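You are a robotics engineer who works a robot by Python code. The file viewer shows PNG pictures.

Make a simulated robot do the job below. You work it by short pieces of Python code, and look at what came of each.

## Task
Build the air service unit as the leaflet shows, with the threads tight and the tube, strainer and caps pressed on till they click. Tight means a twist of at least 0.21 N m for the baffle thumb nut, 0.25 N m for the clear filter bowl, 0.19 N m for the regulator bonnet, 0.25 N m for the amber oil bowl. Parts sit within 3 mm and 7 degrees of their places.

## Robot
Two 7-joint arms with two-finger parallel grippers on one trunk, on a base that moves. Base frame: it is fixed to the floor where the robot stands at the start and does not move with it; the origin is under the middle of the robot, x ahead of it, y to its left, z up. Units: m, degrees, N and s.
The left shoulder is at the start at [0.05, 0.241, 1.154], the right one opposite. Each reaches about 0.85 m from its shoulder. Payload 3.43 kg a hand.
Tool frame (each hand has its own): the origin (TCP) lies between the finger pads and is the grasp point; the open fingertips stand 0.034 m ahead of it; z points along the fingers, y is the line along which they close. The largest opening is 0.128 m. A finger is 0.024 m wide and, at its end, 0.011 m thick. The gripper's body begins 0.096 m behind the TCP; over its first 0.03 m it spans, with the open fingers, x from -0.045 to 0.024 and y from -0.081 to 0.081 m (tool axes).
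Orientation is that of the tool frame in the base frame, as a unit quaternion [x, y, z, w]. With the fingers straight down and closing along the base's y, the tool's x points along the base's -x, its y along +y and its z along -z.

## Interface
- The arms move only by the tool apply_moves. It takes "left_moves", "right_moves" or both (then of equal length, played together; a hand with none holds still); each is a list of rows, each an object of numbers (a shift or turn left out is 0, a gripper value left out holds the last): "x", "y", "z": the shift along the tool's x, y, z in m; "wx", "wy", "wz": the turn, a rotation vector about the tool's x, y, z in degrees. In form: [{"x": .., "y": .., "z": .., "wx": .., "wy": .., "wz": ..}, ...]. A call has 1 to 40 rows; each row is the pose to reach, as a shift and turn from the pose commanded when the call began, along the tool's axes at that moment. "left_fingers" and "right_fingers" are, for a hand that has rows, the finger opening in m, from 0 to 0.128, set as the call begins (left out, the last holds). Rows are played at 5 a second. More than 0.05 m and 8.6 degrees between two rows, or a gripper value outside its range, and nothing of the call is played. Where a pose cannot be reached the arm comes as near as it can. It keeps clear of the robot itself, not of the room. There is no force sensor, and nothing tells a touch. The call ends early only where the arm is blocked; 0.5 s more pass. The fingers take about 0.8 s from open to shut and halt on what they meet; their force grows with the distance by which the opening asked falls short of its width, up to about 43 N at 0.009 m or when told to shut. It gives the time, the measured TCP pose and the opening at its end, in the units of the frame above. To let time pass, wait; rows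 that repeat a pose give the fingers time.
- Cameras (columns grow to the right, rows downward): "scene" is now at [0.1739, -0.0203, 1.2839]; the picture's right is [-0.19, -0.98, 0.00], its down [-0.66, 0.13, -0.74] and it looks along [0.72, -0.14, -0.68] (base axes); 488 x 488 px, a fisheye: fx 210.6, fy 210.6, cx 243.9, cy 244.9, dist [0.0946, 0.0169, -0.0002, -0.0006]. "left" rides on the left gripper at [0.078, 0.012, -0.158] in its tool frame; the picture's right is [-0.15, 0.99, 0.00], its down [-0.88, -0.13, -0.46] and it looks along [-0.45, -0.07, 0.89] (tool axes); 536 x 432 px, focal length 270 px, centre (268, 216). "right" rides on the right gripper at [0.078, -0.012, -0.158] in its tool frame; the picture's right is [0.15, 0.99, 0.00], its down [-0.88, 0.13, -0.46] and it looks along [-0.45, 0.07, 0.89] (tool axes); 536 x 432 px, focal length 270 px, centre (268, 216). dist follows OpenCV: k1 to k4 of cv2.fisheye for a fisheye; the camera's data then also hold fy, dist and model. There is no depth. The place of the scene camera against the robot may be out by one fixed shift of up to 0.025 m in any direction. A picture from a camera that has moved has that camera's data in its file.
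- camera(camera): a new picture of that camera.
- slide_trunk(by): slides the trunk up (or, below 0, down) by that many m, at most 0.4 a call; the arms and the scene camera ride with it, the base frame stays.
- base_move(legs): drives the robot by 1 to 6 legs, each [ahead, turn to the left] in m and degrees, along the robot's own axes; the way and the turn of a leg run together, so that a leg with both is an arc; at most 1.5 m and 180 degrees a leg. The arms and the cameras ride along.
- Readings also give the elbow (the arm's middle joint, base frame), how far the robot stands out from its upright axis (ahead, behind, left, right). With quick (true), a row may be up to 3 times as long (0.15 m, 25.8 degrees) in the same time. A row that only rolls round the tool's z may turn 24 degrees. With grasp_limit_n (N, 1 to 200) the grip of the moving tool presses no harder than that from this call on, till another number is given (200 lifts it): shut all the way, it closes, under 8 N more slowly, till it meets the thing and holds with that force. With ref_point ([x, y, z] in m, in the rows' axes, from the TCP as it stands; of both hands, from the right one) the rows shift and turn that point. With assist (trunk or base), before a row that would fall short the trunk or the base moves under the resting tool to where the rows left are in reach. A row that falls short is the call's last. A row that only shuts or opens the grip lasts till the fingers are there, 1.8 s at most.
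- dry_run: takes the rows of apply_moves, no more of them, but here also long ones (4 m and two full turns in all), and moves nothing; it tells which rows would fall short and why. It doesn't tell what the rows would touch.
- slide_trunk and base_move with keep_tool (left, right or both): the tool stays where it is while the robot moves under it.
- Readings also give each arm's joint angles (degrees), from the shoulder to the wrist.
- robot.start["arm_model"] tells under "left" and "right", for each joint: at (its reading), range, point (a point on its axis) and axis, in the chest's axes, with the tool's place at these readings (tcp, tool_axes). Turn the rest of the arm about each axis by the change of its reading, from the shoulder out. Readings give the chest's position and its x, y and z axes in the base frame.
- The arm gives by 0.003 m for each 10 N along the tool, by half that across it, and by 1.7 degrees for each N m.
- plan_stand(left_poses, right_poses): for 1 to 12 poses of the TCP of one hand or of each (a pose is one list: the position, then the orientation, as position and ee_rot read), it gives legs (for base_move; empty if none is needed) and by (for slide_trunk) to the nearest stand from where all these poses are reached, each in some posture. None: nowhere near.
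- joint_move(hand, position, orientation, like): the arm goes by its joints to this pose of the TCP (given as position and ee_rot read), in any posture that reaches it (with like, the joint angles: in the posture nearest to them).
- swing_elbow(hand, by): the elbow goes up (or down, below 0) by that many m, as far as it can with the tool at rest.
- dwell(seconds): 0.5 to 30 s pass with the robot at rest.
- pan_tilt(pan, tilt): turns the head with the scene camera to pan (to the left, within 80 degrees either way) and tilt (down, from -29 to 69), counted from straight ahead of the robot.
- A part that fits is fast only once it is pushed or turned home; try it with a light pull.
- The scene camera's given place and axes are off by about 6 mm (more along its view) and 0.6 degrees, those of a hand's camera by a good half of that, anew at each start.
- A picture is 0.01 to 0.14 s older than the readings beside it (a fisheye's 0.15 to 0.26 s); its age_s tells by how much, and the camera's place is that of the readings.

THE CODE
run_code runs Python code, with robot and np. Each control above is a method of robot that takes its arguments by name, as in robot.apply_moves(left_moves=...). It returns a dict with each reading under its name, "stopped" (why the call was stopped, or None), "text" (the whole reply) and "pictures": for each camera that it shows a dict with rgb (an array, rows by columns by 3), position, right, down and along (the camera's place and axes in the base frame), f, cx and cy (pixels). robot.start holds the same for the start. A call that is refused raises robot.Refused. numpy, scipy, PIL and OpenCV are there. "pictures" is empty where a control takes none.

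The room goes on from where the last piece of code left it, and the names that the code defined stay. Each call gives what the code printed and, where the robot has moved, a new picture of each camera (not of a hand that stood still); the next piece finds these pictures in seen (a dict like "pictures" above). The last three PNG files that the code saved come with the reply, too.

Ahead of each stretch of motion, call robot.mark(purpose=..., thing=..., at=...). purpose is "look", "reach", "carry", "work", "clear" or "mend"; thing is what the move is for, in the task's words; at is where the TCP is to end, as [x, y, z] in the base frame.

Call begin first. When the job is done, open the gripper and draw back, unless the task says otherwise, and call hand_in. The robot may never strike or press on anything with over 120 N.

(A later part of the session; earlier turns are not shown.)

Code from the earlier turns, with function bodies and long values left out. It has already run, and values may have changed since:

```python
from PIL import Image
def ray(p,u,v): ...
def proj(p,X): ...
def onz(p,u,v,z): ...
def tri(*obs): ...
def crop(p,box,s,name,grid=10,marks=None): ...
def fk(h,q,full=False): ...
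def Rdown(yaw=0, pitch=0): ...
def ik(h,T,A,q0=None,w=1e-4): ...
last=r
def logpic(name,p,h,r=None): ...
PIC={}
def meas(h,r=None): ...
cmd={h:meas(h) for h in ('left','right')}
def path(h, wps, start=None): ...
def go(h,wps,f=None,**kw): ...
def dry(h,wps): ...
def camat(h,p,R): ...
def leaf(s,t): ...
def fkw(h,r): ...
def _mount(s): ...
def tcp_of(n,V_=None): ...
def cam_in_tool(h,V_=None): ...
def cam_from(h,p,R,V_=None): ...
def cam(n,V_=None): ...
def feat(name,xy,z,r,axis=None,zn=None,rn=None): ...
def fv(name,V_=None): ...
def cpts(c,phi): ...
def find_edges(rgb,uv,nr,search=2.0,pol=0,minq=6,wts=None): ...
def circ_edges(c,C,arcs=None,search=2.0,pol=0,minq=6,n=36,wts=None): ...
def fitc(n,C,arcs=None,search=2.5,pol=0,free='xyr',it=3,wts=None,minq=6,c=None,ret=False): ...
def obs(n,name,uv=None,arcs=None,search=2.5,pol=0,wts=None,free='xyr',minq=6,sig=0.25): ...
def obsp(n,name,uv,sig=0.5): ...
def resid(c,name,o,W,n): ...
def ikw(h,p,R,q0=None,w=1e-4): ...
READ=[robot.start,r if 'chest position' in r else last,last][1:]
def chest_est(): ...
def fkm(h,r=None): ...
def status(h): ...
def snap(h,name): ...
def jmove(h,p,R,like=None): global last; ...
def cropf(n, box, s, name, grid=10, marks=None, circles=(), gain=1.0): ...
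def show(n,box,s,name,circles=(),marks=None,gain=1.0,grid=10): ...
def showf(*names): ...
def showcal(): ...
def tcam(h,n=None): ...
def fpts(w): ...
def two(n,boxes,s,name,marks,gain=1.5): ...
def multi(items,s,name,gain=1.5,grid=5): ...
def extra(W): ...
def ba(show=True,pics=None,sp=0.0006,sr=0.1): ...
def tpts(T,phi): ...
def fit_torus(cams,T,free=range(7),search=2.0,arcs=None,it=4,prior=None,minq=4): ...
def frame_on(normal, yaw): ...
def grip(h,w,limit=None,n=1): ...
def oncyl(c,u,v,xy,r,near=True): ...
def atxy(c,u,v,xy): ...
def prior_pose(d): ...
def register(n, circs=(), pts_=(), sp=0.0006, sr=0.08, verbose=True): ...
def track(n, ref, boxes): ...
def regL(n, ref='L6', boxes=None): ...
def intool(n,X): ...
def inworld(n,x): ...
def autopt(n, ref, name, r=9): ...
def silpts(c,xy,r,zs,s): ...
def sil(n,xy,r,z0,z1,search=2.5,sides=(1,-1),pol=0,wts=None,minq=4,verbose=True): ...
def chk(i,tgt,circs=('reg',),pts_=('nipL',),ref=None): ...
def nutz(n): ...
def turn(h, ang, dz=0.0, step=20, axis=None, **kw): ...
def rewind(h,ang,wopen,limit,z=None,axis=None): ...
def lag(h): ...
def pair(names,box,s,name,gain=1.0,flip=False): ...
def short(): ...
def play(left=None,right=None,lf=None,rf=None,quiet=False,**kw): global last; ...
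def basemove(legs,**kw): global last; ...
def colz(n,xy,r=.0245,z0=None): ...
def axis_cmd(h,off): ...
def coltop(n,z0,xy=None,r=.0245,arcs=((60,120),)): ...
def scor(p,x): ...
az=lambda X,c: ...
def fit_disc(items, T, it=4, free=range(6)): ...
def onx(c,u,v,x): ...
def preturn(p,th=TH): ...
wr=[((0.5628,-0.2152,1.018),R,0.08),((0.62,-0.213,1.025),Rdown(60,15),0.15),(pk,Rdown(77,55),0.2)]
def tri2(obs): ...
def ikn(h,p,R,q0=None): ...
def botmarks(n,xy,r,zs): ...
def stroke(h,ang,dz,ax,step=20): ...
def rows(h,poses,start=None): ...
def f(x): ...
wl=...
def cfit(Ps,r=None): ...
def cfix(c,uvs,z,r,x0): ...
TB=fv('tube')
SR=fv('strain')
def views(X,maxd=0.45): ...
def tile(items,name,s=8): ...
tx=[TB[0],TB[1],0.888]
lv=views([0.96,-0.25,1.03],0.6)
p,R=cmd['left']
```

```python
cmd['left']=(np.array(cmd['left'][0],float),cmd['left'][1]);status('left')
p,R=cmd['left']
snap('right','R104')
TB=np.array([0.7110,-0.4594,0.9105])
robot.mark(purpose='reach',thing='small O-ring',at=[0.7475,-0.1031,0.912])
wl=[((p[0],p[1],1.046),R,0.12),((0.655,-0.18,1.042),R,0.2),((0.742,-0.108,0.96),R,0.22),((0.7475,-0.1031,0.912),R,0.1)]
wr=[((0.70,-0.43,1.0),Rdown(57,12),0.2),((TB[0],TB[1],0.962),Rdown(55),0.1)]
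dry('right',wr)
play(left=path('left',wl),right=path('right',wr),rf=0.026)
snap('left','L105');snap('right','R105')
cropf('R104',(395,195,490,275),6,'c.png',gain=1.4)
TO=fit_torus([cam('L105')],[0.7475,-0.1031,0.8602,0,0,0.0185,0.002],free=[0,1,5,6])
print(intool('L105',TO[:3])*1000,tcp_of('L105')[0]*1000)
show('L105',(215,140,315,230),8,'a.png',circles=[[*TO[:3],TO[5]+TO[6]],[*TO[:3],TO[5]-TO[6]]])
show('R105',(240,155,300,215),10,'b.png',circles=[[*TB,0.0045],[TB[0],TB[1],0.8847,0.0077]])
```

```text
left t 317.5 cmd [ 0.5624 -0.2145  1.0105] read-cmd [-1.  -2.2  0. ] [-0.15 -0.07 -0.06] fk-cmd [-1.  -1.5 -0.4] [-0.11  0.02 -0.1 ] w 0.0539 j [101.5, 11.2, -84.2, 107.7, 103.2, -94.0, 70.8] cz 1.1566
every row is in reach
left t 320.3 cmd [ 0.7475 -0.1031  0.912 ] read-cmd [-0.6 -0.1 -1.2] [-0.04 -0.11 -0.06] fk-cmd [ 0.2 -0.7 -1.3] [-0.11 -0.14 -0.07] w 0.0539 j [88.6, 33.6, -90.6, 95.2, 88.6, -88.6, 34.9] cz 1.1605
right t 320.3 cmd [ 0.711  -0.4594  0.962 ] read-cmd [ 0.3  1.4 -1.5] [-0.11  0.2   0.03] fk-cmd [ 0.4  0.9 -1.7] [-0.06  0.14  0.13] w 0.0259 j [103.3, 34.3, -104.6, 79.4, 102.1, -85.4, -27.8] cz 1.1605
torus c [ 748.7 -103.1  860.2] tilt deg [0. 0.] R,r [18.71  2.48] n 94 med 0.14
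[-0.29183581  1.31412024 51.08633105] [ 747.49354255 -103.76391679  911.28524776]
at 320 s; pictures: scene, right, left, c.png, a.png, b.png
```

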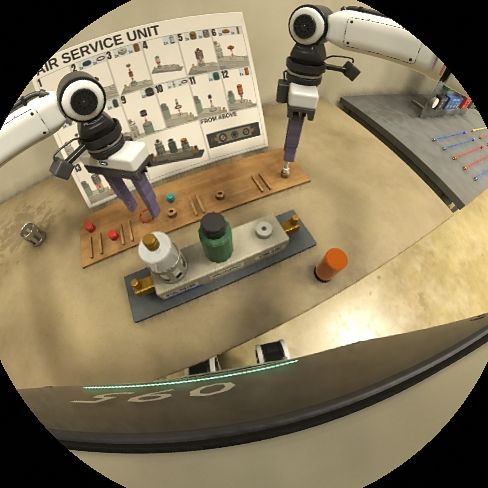

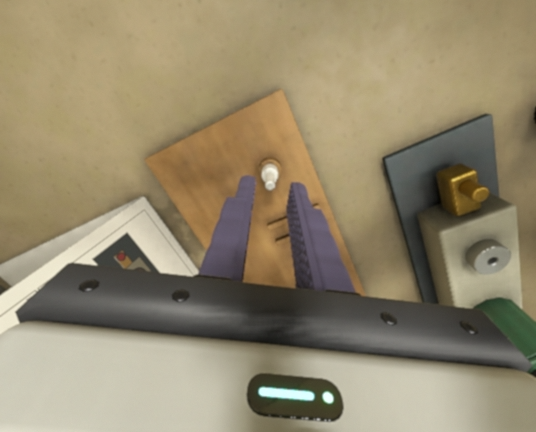

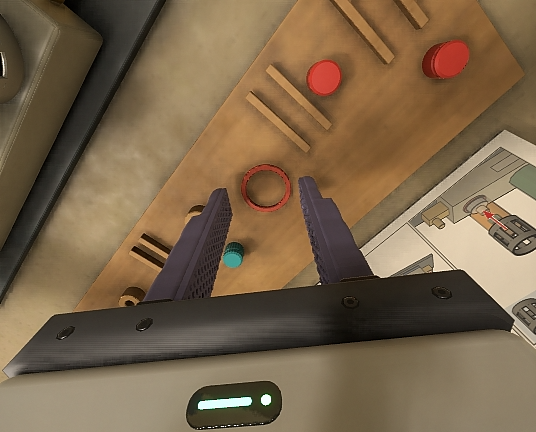

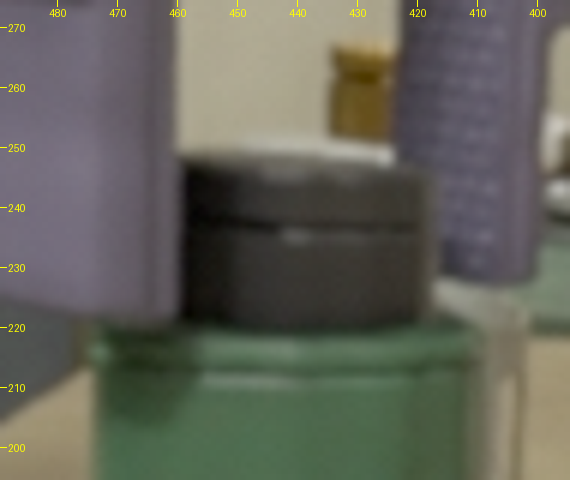

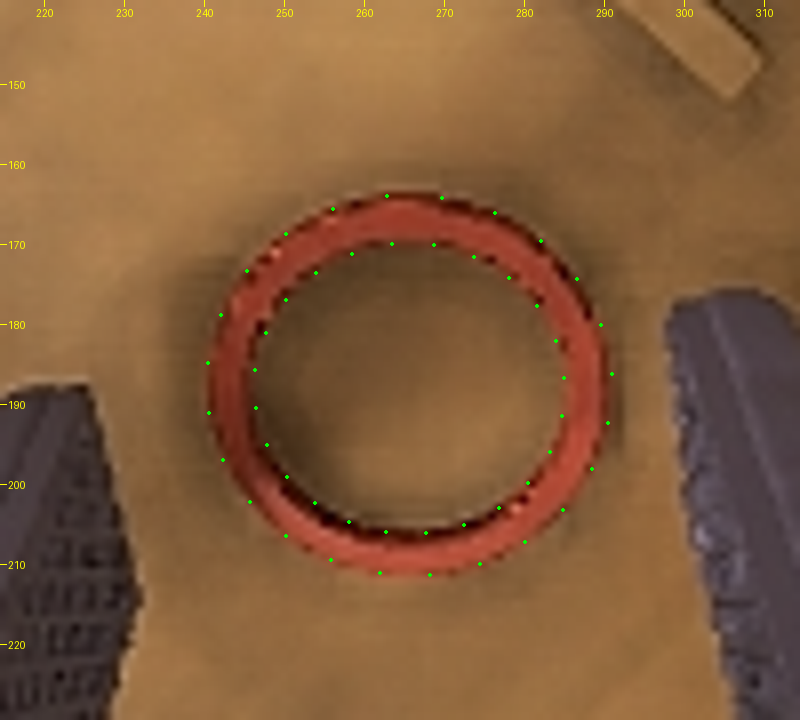

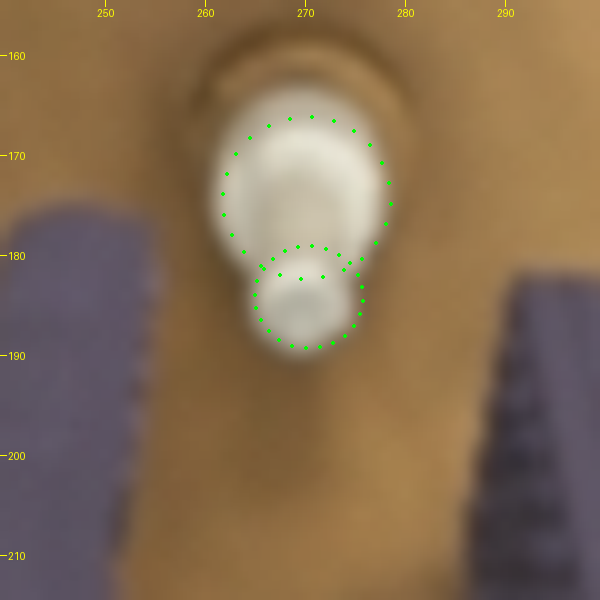

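```python
pl,Rl=cmd['left'];pr,Rr=cmd['right']
ot=intool('R105',onz(cam('R105'),269.6,184.8,TB[2]));print('tube in tool',ot*1000)
tl=pl+Rl.apply([-0.0003,0.0012,0]);tl[2]=0.8935
tr=pr+Rr.apply([ot[0],ot[1],0]);tr[2]=0.921
robot.mark(purpose='reach',thing='small O-ring',at=tl.tolist())
play(left=path('left',[(tl,Rl,0.03)]),right=path('right',[(tr,Rr,0.06)]))
snap('left','L106');snap('right','R106')
TO=fit_torus([cam('L106')],TO,free=[0,1])
print(intool('L106',TO[:3])*1000,tcp_of('L106')[0]*1000,tcp_of('R106')[0]*1000)
show('L106',(215,150,315,240),8,'a.png',circles=[[*TO[:3],TO[5]+TO[6]],[*TO[:3],TO[5]-TO[6]]])
show('R106',(240,170,300,230),10,'b.png',circles=[[*TB,0.0045],[TB[0],TB[1],0.8847,0.0077]])
```

```text
tube in tool [ 0.51716311 -0.92685505 50.40286151]
left t 321.7 cmd [ 0.7485 -0.1024  0.8935] read-cmd [-0.4 -1.6  0.5] [-0.04 -0.11 -0.06] fk-cmd [-0.3 -1.   1.2] [-0.05 -0.07 -0.05] w 0.0539 j [87.0, 33.5, -91.3, 94.8, 87.2, -87.2, 34.7] cz 1.1605
right t 321.7 cmd [ 0.7115 -0.4604  0.921 ] read-cmd [-1.7 -0.4 -0.9] [-0.11  0.2   0.03] fk-cmd [-0.8 -0.4 -0.7] [-0.08  0.13  0.12] w 0.0259 j [99.2, 34.7, -105.4, 79.9, 99.3, -81.6, -27.5] cz 1.1605
torus c [ 748.2 -102.6  860.2] tilt deg [0. 0.] R,r [18.71  2.48] n 94 med 0.17
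[ 0.68541304  0.76188112 33.97758964] [ 748.13569558 -103.61939327  894.17831556] [ 710.38183503 -460.66988226  920.57167322]
at 322 s; pictures: scene, right, left, a.png, b.png
```

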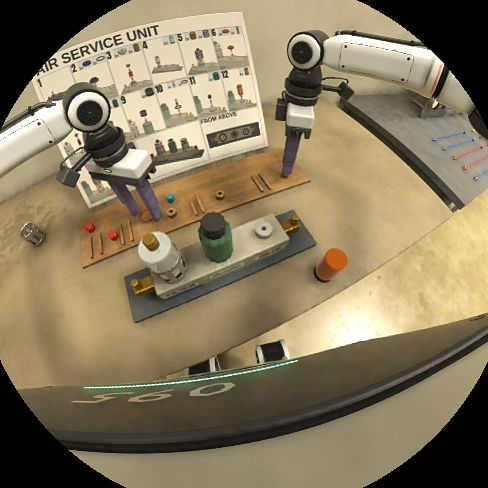

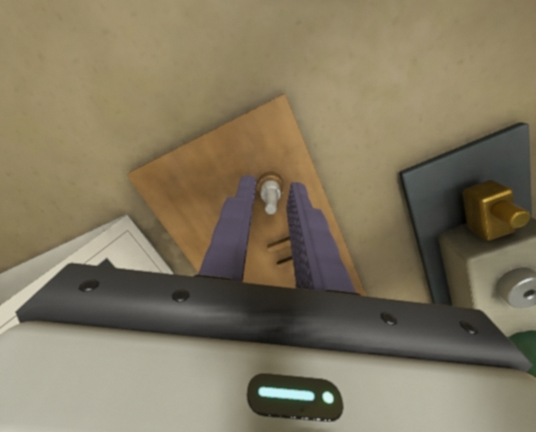

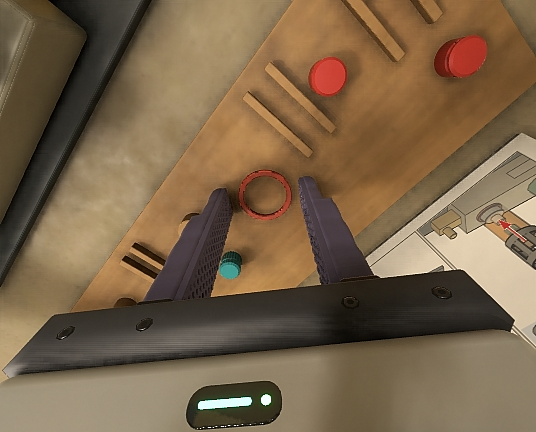

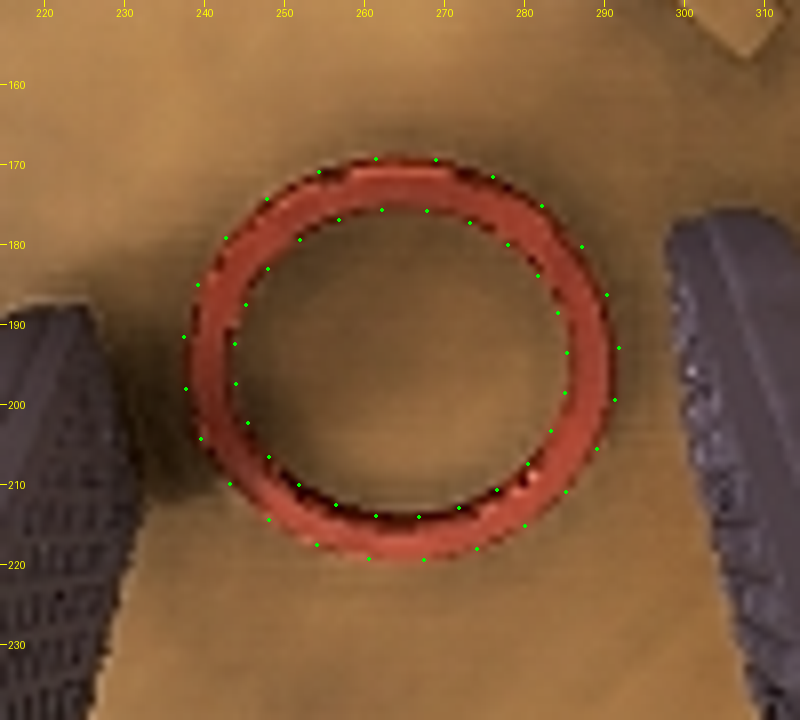

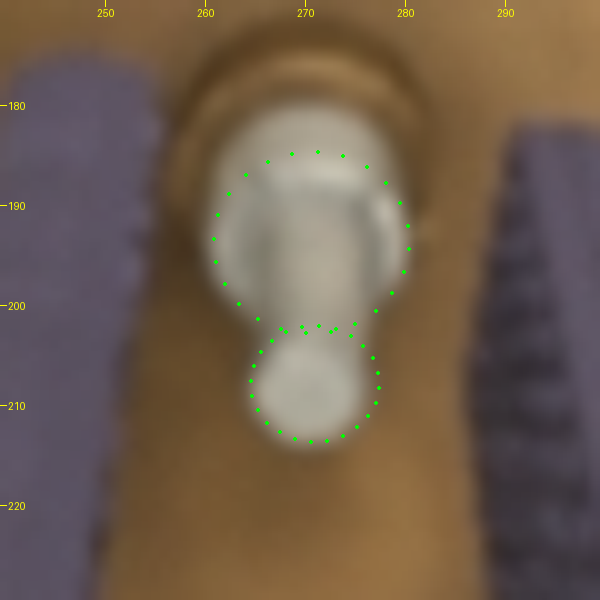

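```python
pl,Rl=cmd['left']
tl=pl+Rl.apply([0.0006,0.0007,0.0015])
go('left',[(tl,Rl,0.01)])
snap('left','L107')
T2=fit_torus([cam('L107')],TO,free=[0,1])
print(intool('L107',T2[:3])*1000,tcp_of('L107')[0]*1000)
print([ (r_['left_position'][2],round(fkm('left',r_)[0][2],4)) for r_ in READ[-3:]])
```

```text
left t 322.3 cmd [ 0.7486 -0.1015  0.892 ] read-cmd [ 0.4 -0.  -0.3] [-0.04 -0.11 -0.06] fk-cmd [ 0.4 -0.2 -0.1] [ 0.01 -0.09 -0.07] w 0.054 j [86.7, 33.7, -91.4, 94.8, 86.9, -87.0, 34.5] cz 1.1605
torus c [ 748.4 -101.8  860.2] tilt deg [0. 0.] R,r [18.71  2.48] n 94 med 0.15
[ 0.19398946 -0.2673183  32.01327694] [ 748.70197643 -101.69233894  892.21367952]
[(0.9108, np.float64(0.9107)), (0.894, np.float64(0.8947)), (0.8917, np.float64(0.8919))]
at 322 s; pictures: scene
```

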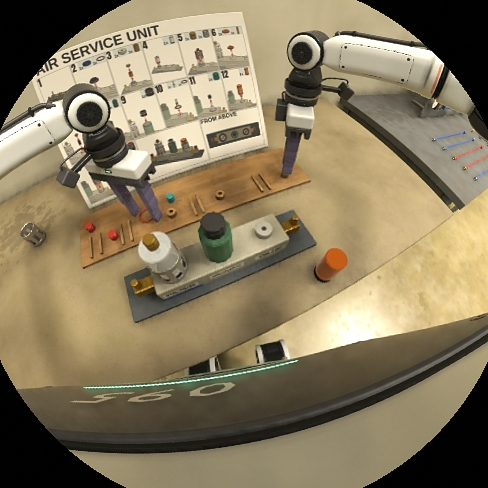

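```python
ot=intool('R106',onz(cam('R106'),270.3,208.3,TB[2]));print('tube in tool',ot*1000)
pr,Rr=cmd['right'];tr=pr+Rr.apply([ot[0]*0.8,ot[1]*0.8,0])
play(left=[cmd['left']]*2,right=[(tr,Rr)]*2,lf=0.0,rf=0.0,grasp_limit_n=14)
if last['left_width']>0.043 or last['right_width']>0.011: play(left=[cmd['left']],right=[cmd['right']],lf=0.0,rf=0.0,grasp_limit_n=14)
snap('left','L108');snap('right','R108')
T3=fit_torus([cam('L108')],T2,free=[0,1])
print(intool('L108',T3[:3])*1000,tcp_of('L108')[0]*1000,tcp_of('R108')[0]*1000)
show('L108',(215,150,315,240),8,'a.png')
show('R108',(240,170,300,230),10,'b.png')
```

```text
tube in tool [-1.76715204 -0.23386398 10.06677188]
left t 323.6 cmd [ 0.7486 -0.1015  0.892 ] read-cmd [ 0.5 -0.  -0.2] [-0.04 -0.11 -0.06] fk-cmd [-0.1 -0.3 -0.1] [-0.01  0.   -0.06] w 0.04 j [86.7, 33.7, -91.4, 94.8, 87.0, -87.0, 34.5] cz 1.1605
right t 323.6 cmd [ 0.7124 -0.4593  0.921 ] read-cmd [-0.4 -0.6 -0.7] [-0.05  0.1   0.03] fk-cmd [-0.4  0.  -0.3] [-0.03  0.11  0.15] w 0.0072 j [99.1, 34.4, -105.2, 79.6, 99.3, -81.7, -27.5] cz 1.1605
torus c [ 748.9 -102.2  860.2] tilt deg [0. 0.] R,r [18.71  2.48] n 94 med 0.15
[-0.64914323 -0.05115261 32.06116681] [ 748.47943109 -101.73167018  892.26058136] [ 711.9777495  -459.47946184  920.72354356]
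at 324 s; pictures: scene, right, left, a.png, b.png
```

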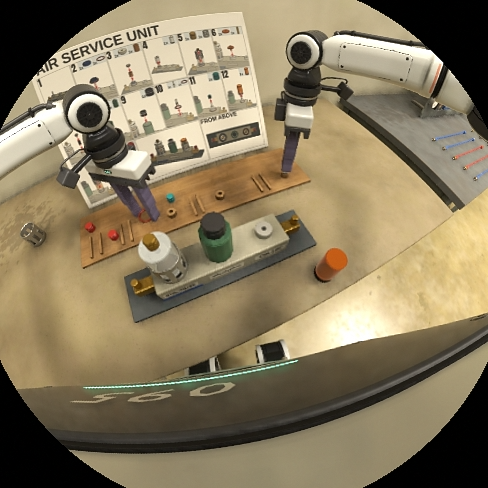

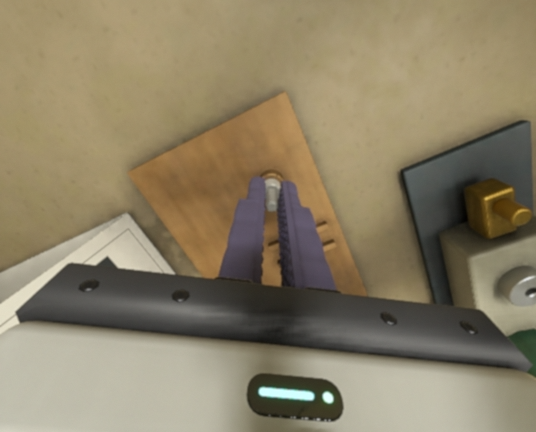

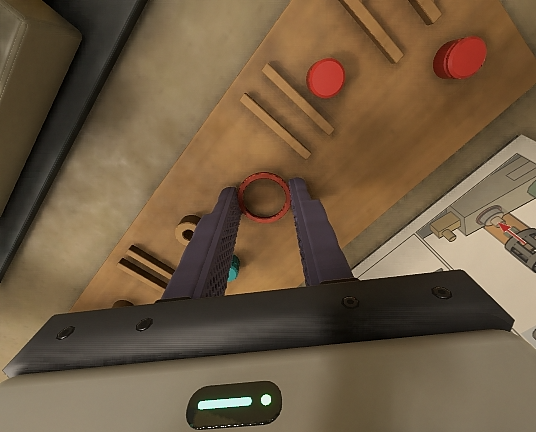

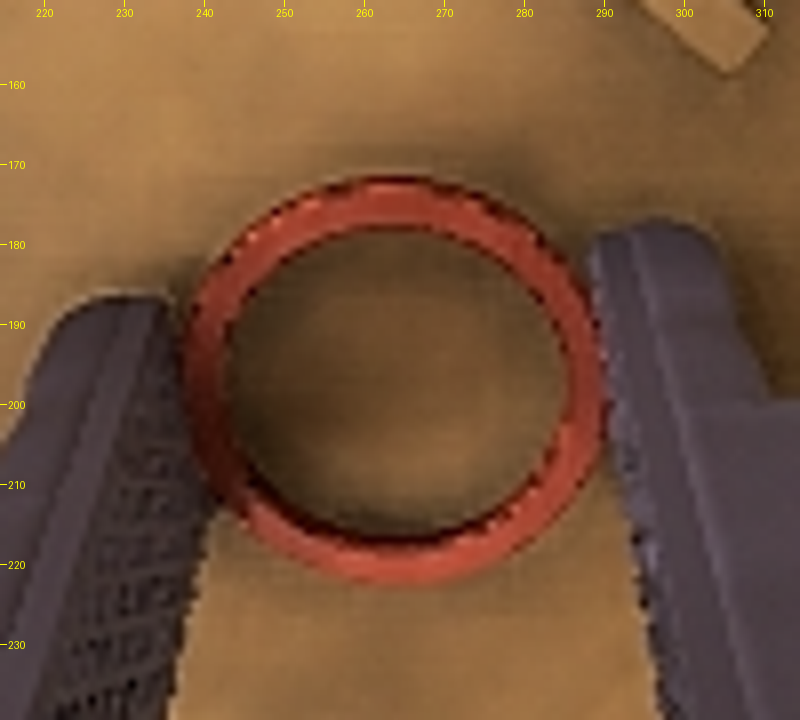

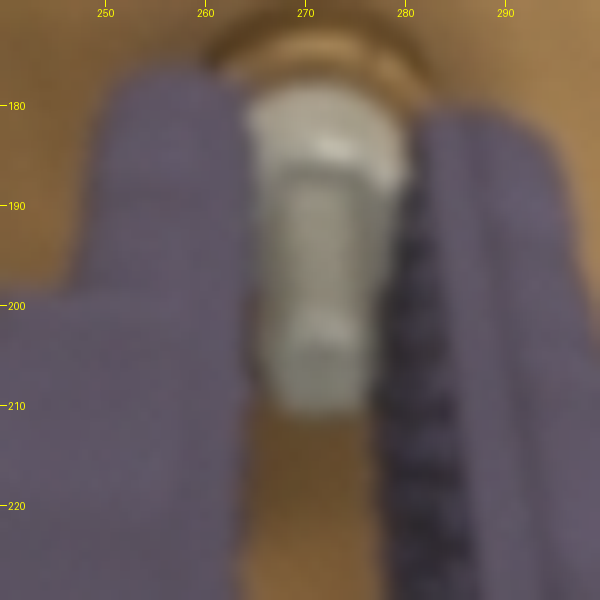

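```python
OL=fv('oil')[:2].copy()
p,R=cmd['left'];offO=intool('L108',T3[:3])
tg=np.r_[OL-R.apply(offO*[1,1,0])[:2],0.958];print(tg)
robot.mark(purpose='carry',thing='small O-ring',at=tg.tolist())
wl=[((p[0],p[1],0.915),R,0.07),((0.67,-0.24,0.975),R,0.22),((0.59,-0.303,0.97),R,0.18),(tg,R,0.08)]
dry('left',wl)
go('left',wl)
snap('left','L109')
T4=fit_torus([cam('L109')],np.r_[inworld('L109',offO),0,0,T3[5],T3[6]],free=[0,1,3,4])
print(intool('L109',T4[:3])*1000,tcp_of('L109')[0]*1000)
show('L109',(215,150,315,240),8,'a.png',circles=['oil'])
```

```text
[ 0.56003373 -0.30498878  0.958     ]
every row is in reach
left t 326.5 cmd [ 0.56  -0.305  0.958] read-cmd [-0.7  0.1  1.2] [-0.04 -0.11 -0.06] fk-cmd [-0.6 -1.2  1.9] [-0.09 -0.15 -0.04] w 0.0395 j [95.0, -4.7, -87.6, 89.4, 94.8, -92.0, 67.6] cz 1.1559
torus c [ 560.  -306.2  927.3] tilt deg [-1.8 -0.1] R,r [18.71  2.48] n 93 med 0.24
[-0.63017457  0.17105344 32.06121235] [ 559.36063007 -305.89381235  959.40168695]
at 326 s; pictures: scene, left, a.png
```

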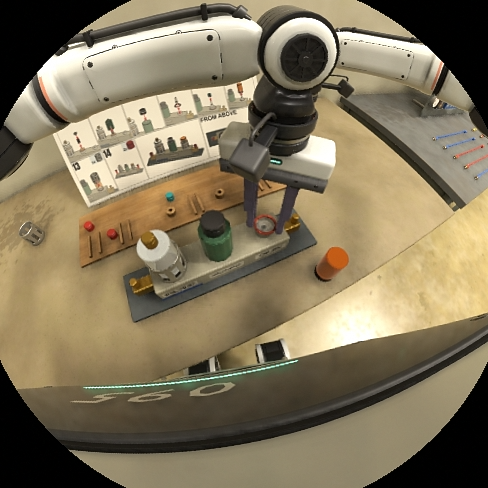

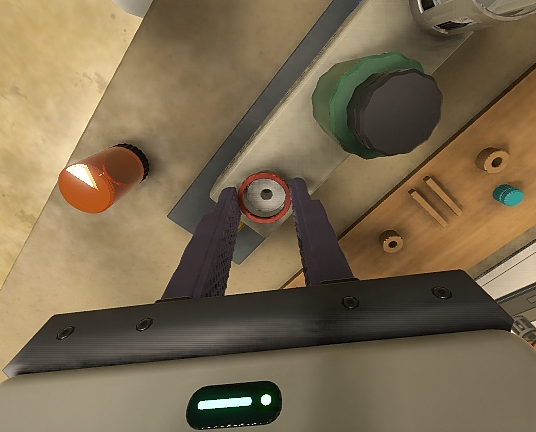

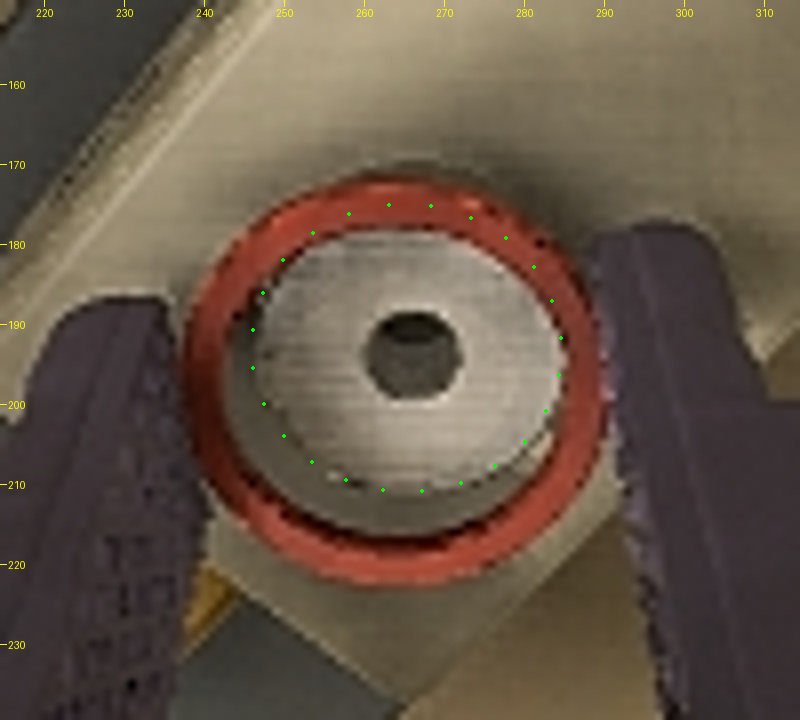

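```python
def oilhole(n):
    return fitc(n,[OL[0],OL[1],0.9187,0.0048],pol=1,free='xyr',search=3)
H=oilhole('L109');print(H*1000,onz(cam('L109'),266.0,193.8,0.9187)*1000)
d=H[:2]-T4[:2];print(d*1000)
p,R=cmd['left'];t=np.r_[p[:2]+d*0.85,0.9535]
go('left',[(t,R,0.015)])
snap('left','L110')
T5=fit_torus([cam('L110')],np.r_[inworld('L110',offO),0,0,T3[5],T3[6]],free=[0,1])
H=oilhole('L110');print(H*1000,(H[:2]-T5[:2])*1000)
show('L110',(215,150,315,240),8,'a.png',circles=[H])
```

```text
[ 561.2430195  -305.39459284  918.7           4.84629175] [ 561.03806796 -305.26176308  918.7       ]
[1.23735697 0.84119824]
left t 327.3 cmd [ 0.5611 -0.3043  0.9535] read-cmd [ 0.4 -0.1  1.2] [-0.08 -0.21 -0.06] fk-cmd [-0.2 -0.4  1.1] [-0.11 -0.05  0.01] w 0.0395 j [94.4, -4.3, -88.0, 89.7, 94.3, -91.6, 67.5] cz 1.1559
torus c [ 561.4 -305.2  922.4] tilt deg [0. 0.] R,r [18.71  2.48] n 94 med 0.25
[ 560.76919916 -305.26552165  918.7           4.80127701] [-0.64439067 -0.07146308]
at 327 s; pictures: scene, left, a.png
```

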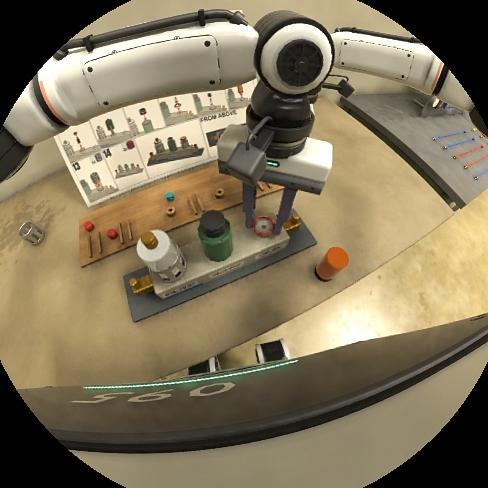

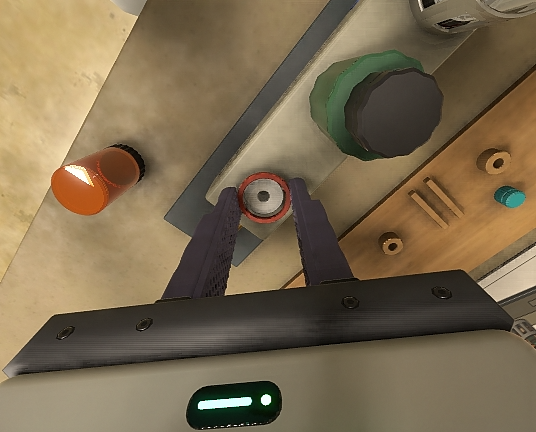

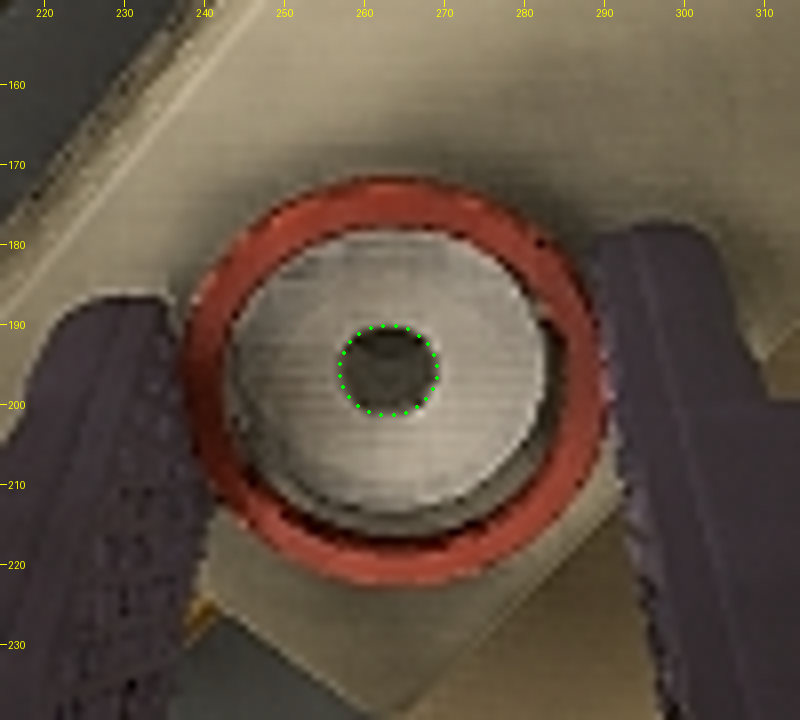

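```python
p,R=cmd['left'];t=np.r_[p[:2]+[-0.0006,-0.0001],0.9525]
go('left',[(t,R,0.005),(np.r_[t[:2],0.9403],R,0.015)])
snap('left','L111')
T6=fit_torus([cam('L111')],np.r_[inworld('L111',offO),0,0,T3[5],T3[6]],free=[0,1,3,4])
H=oilhole('L111');print(H*1000,(H[:2]-T6[:2])*1000,tcp_of('L111')[0]*1000)
show('L111',(215,150,315,240),8,'a.png')
```

```text
left t 328.9 cmd [ 0.5605 -0.3044  0.9403] read-cmd [-0.8  0.3  1.4] [-0.15 -0.07 -0.06] fk-cmd [-0.9 -0.5  1.6] [-0.11 -0.17 -0.09] w 0.0395 j [93.2, -4.4, -89.1, 90.1, 93.0, -90.6, 67.8] cz 1.1559
torus c [ 560.1 -305.3  909.7] tilt deg [-1.5 -0.8] R,r [18.71  2.48] n 74 med 0.17
[ 560.31535358 -305.41520499  918.7           4.80448694] [ 0.18281242 -0.15399164] [ 559.54293768 -304.73976215  941.7815544 ]
at 329 s; pictures: scene, left, a.png
```

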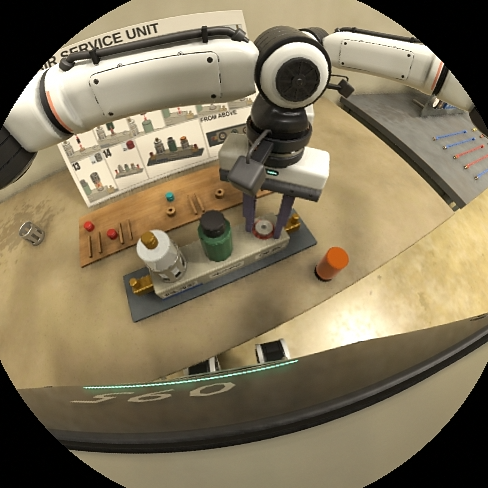

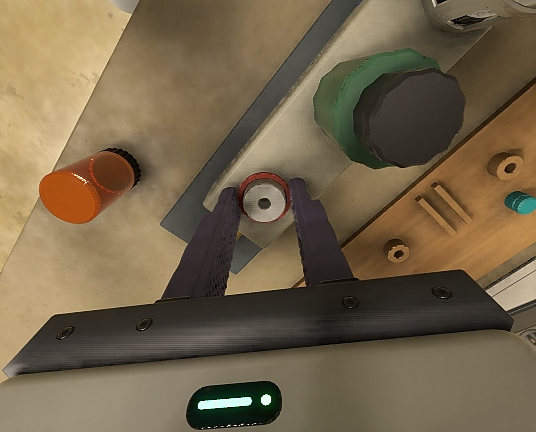

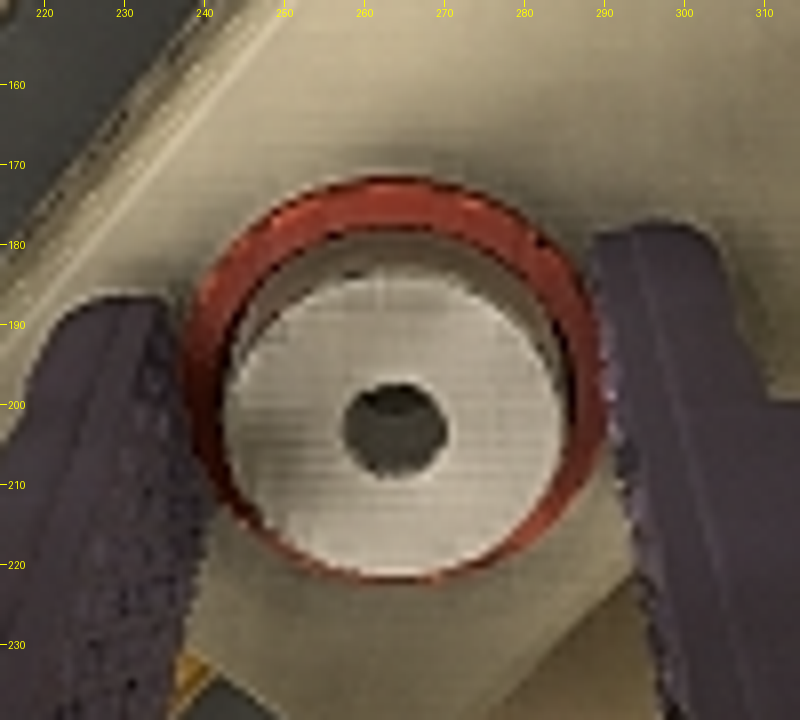

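```python
p,R=cmd['left'];pr,Rr=cmd['right']
robot.mark(purpose='clear',thing='small O-ring',at=[p[0],p[1],0.975])
grip('left',0.052,200)
snap('left','L112')
robot.mark(purpose='carry',thing='clear tube',at=[OL[0],OL[1],0.986])
wl=[((p[0],p[1],0.975),R,0.12),((0.60,-0.303,0.985),R,0.2),((0.69,-0.235,0.98),R,0.22),((0.76,-0.173,0.95),R,0.2),((0.7635,-0.1695,0.922),R,0.1)]
wr=[((pr[0],pr[1],0.945),Rr,0.035),((pr[0]-0.005,pr[1]+0.005,0.99),Rr,0.08),((0.58,-0.325,0.998),Rr,0.18),((OL[0],OL[1],0.986),Rr,0.07)]
a,b=path('left',wl),path('right',wr);print(len(a),len(b),min(np.linalg.norm((a[min(i,len(a)-1)][0]-b[i][0])[:2]) for i in range(len(b))))
show('L112',(215,150,315,240),8,'a.png')
play(left=a,right=b)
snap('left','L113');snap('right','R113')
show('R113',(240,150,300,230),10,'b.png',circles=['oil',[OL[0],OL[1],0.9187,0.0048]])
show('L113',(235,155,295,215),10,'c.png',circles=['strain'])
```

```text
left t 329.6 cmd [ 0.5605 -0.3044  0.9403] read-cmd [-0.9  0.3  1.3] [-0.15 -0.07 -0.06] fk-cmd [-0.8 -0.1  1.1] [-0.02 -0.2  -0.09] w 0.0517 j [93.2, -4.4, -89.2, 90.1, 93.0, -90.6, 67.8] cz 1.1559
11 15 0.1950362053735324
left t 332.9 cmd [ 0.7635 -0.1695  0.922 ] read-cmd [-1.9 -1.4  0.2] [-0.15 -0.07 -0.06] fk-cmd [-1.9 -1.1  0.5] [-0.11 -0.16 -0.15] w 0.0517 j [89.9, 20.9, -89.4, 81.6, 89.7, -90.4, 33.9] cz 1.1561
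right t 332.9 cmd [ 0.5605 -0.3055  0.986 ] read-cmd [-0.3  1.4  0. ] [-0.21  0.15  0.03] fk-cmd [-0.3  0.7  0.3] [-0.13  0.11  0.09] w 0.0068 j [113.0, 33.5, -101.5, 119.6, 107.5, -82.3, 12.0] cz 1.1561
at 333 s; pictures: scene, right, left, a.png, b.png, c.png
```

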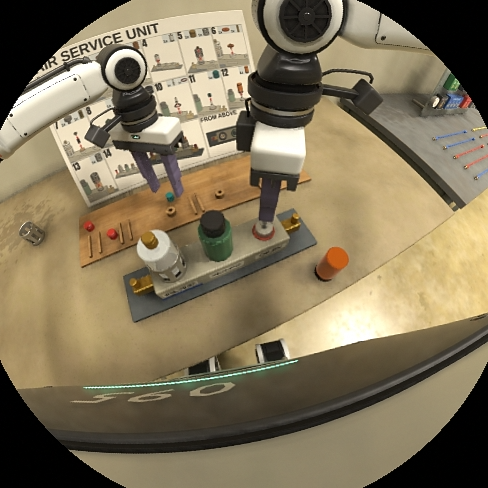

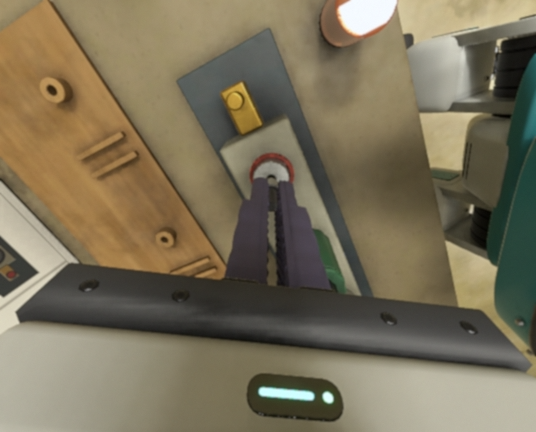

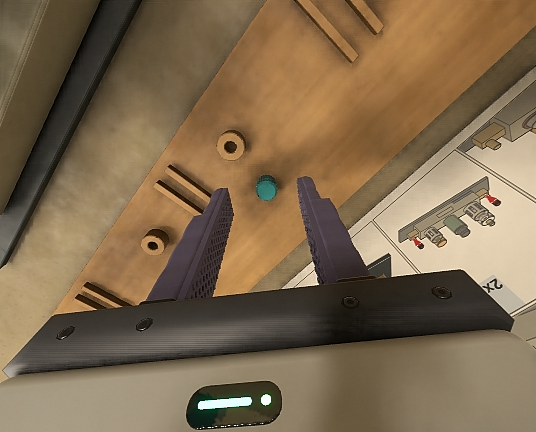

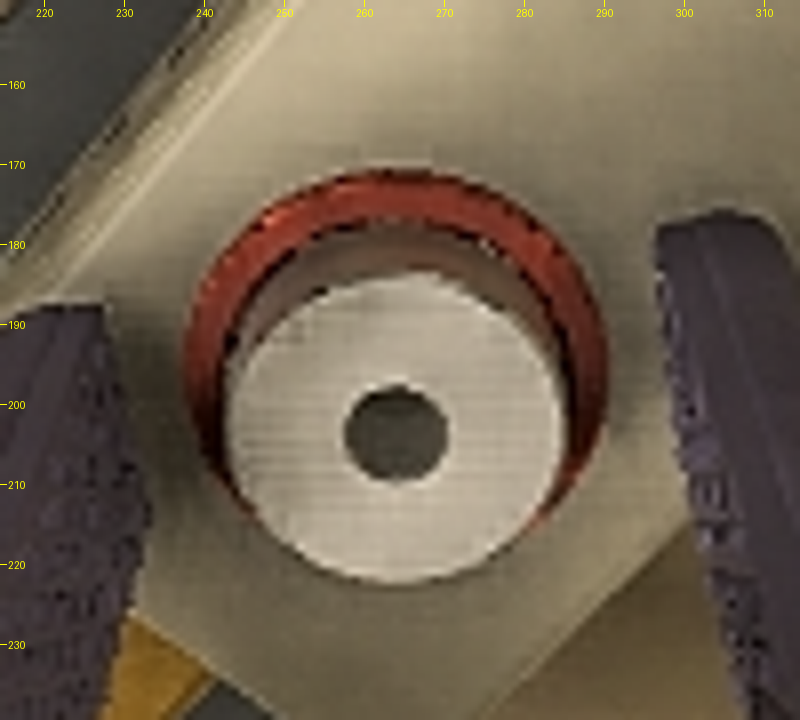

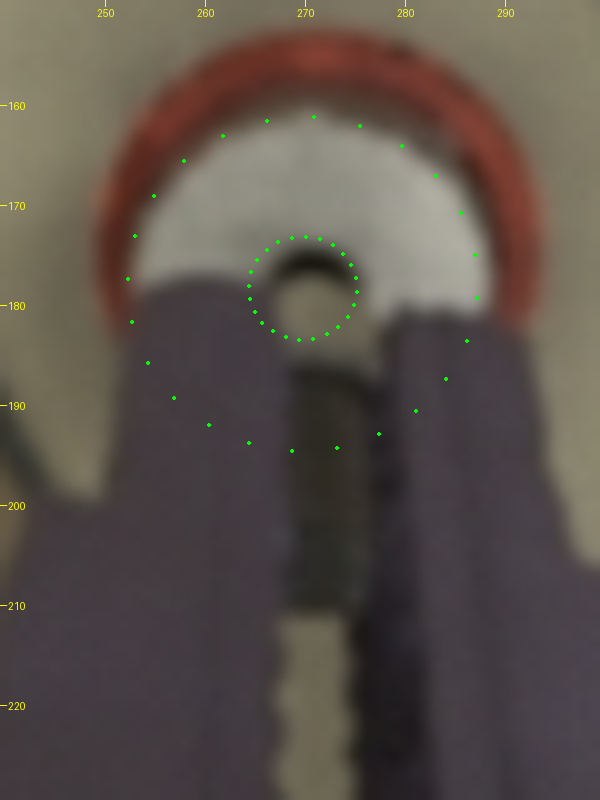

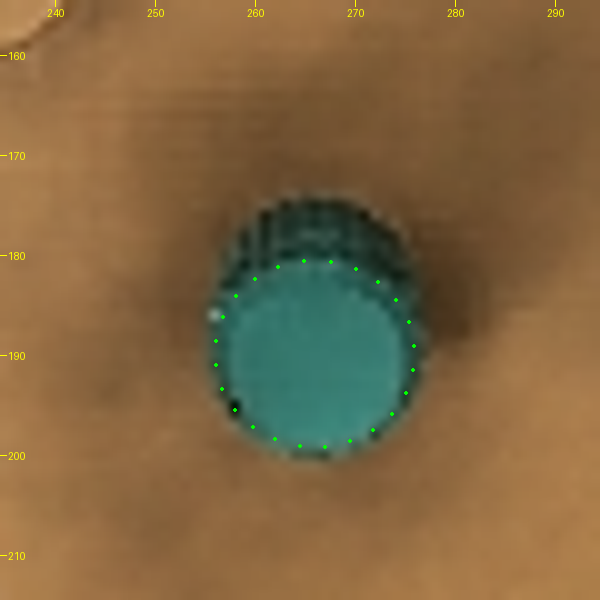

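```python
for n in ('R106',):
    print('top',intool(n,onz(cam(n),270.3,208.3,TB[2]))*1000,'collar',intool(n,onz(cam(n),270.3,193.7,0.8847))*1000)
Cb=fitc('R113',fv('oil'),arcs=[(150,320)],pol=-1,free='xy');print('boss',Cb*1000)
Ch=fitc('R113',[Cb[0],Cb[1],0.9187,0.0048],arcs=[(190,280)],pol=1,free='xy');print('hole',Ch*1000)
offT=np.array([0.0001,0.0,0.060]);ft=inworld('R113',offT);print('foot',ft*1000,tcp_of('R113')[0]*1000)
show('R113',(240,150,300,230),10,'b.png',circles=[Cb,np.r_[inworld('R113',[0.0001,0,0.0457]),0.0073],np.r_[inworld('R113',[0.0001,0,0.0102]),0.004]],gain=1.3)
show('R108',(240,150,300,230),10,'a.png',circles=[np.r_[inworld('R108',[0.0001,0,0.0457]),0.0073],np.r_[inworld('R108',[0.0001,0,0.036]),0.0073],np.r_[inworld('R108',[0.0001,0,0.0102]),0.004]],gain=1.3)
```

```text
top [-1.76715204 -0.23386398 10.06677188] collar [-1.36057018 -0.14313833 35.86807551]
boss [ 559.81781509 -305.04300552  918.75246171   15.52817817]
hole [ 560.18274066 -304.13794916  918.7           4.8       ]
foot [ 560.0118752  -304.96838497  926.15302377] [ 560.18540705 -304.74768741  986.15245026]
at 333 s; pictures: b.png, a.png
```

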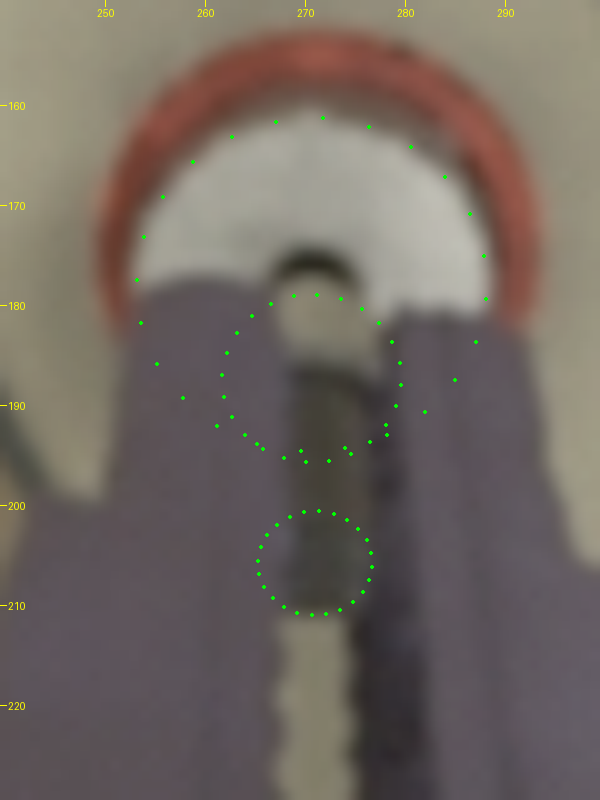

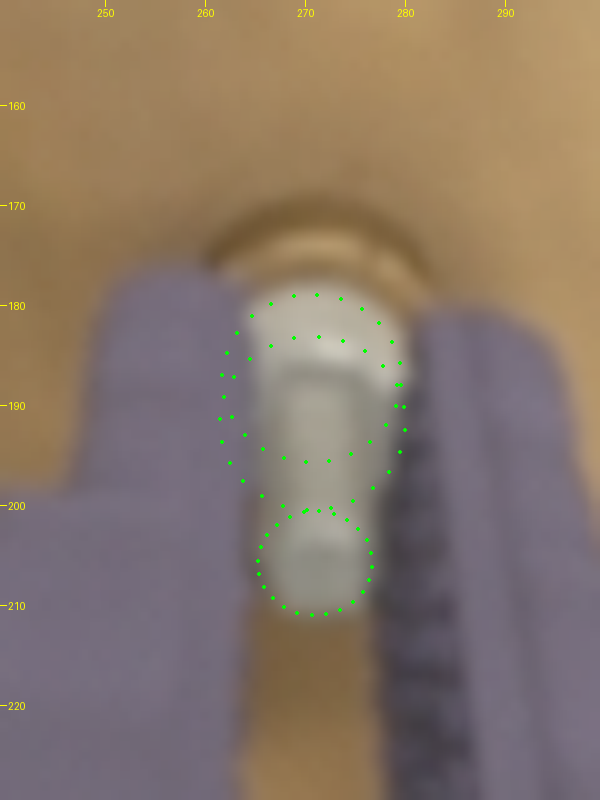

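```python
p,R=cmd['right']
robot.mark(purpose='work',thing='clear tube',at=[p[0],p[1],0.967])
go('right',[((p[0]-0.0001,p[1]+0.0001,0.970),R,0.015)],f=0.0,grasp_limit_n=30)
snap('right','R114')
Cb=fitc('R114',fv('oil'),arcs=[(170,300)],pol=-1,free='xy');print('boss',Cb*1000,inworld('R114',offT)*1000)
show('R114',(240,150,300,230),10,'b.png',circles=[Cb],gain=1.3)
```

```text
right t 334.6 cmd [ 0.5604 -0.3054  0.97  ] read-cmd [-0.2  0.7 -0.3] [-0.26 -0.   -0.08] fk-cmd [-0.2  0.4  0.5] [-0.28  0.1   0.02] w 0.0068 j [111.3, 33.3, -102.7, 120.2, 105.1, -81.0, 12.8] cz 1.1561
boss [ 560.20964566 -305.82167777  918.75246171   15.52817817] [ 560.07171647 -305.2302937   909.94926072]
at 335 s; pictures: scene, right, b.png
```

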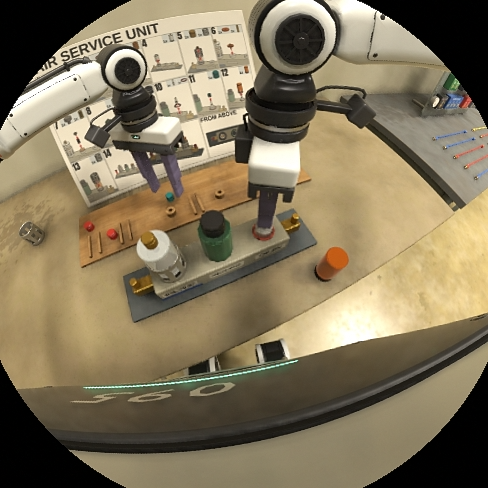

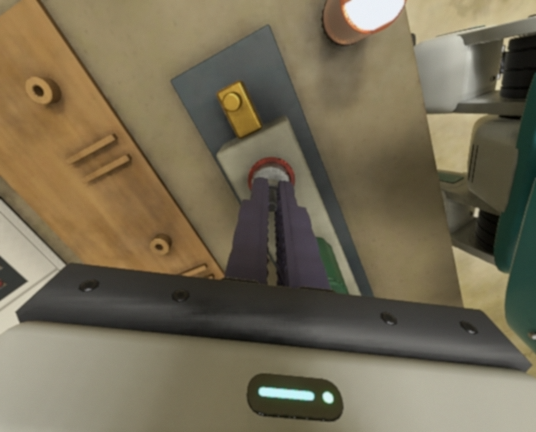

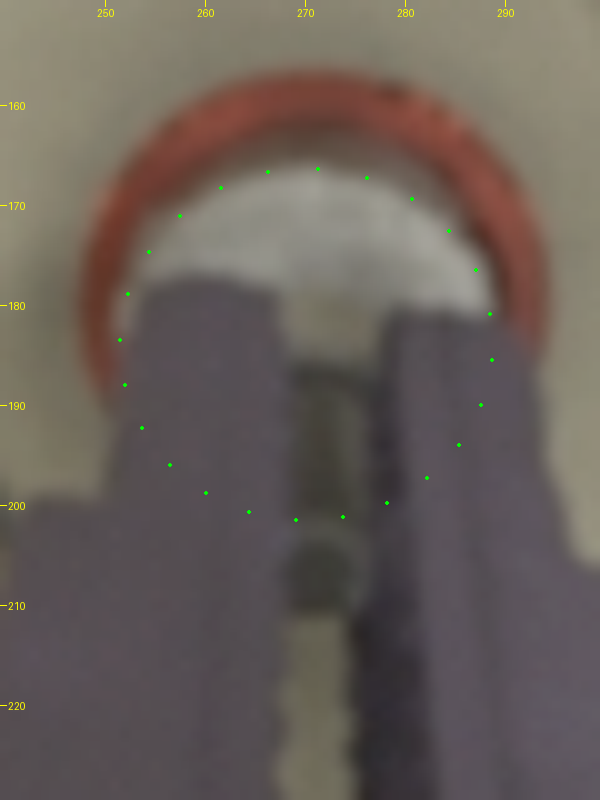

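```python
p,R=cmd['right']
go('right',[((p[0],p[1],0.9605),R,0.012)],f=0.0,grasp_limit_n=40)
snap('right','R115')
show('R115',(240,150,300,230),10,'b.png',gain=1.3)
```

```text
right t 335.9 cmd [ 0.5604 -0.3054  0.9605] read-cmd [0.7 0.7 6.8] [-0.2  -0.11 -0.08] fk-cmd [ 0.4 -0.2  6.3] [-0.23 -0.01 -0.02] w 0.0068 j [110.8, 33.4, -102.9, 120.3, 104.4, -80.7, 12.9] cz 1.156
at 336 s; pictures: scene, b.png
```

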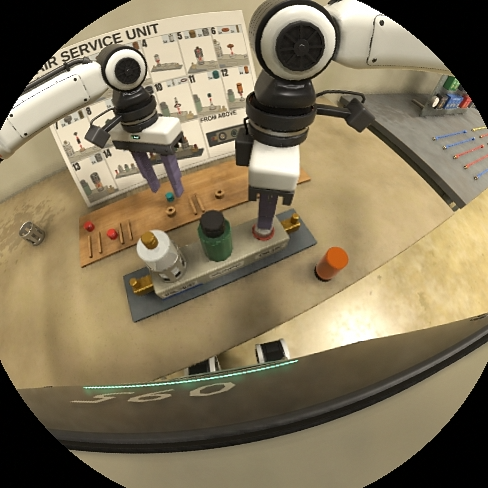

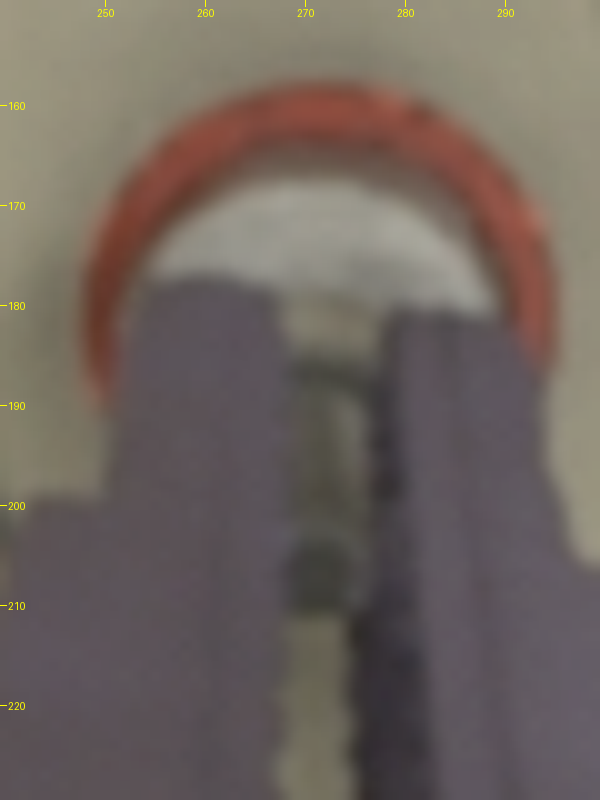

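```python
p,R=cmd['right']
go('right',[((p[0],p[1],0.9698),R,0.025)])
snap('right','R116')
show('R116',(240,150,300,230),10,'b.png',gain=1.3)
for n in ('R114','R115','R116'): print(n,tcp_of(n)[0]*1000,PIC[n]['fkp']*1000)
```

```text
right t 336.5 cmd [ 0.5604 -0.3054  0.9698] read-cmd [ 0.9  0.7 -2.4] [-0.15  0.05 -0.08] fk-cmd [-0.1 -0.3 -1.4] [-0.17  0.09 -0.01] w 0.0068 j [110.9, 33.5, -102.7, 120.3, 104.7, -80.9, 12.8] cz 1.1561
R114 [ 560.2112168 -304.8731921  969.9481192] [ 560.17979423 -305.01460708  970.46695575]
R115 [ 560.77619856 -305.14761729  965.32970965] [ 560.78692354 -305.55828356  966.80080852]
R116 [ 560.38480262 -305.27933521  968.40586344] [ 560.24785295 -305.66034365  968.3931975 ]
at 337 s; pictures: scene, b.png
```

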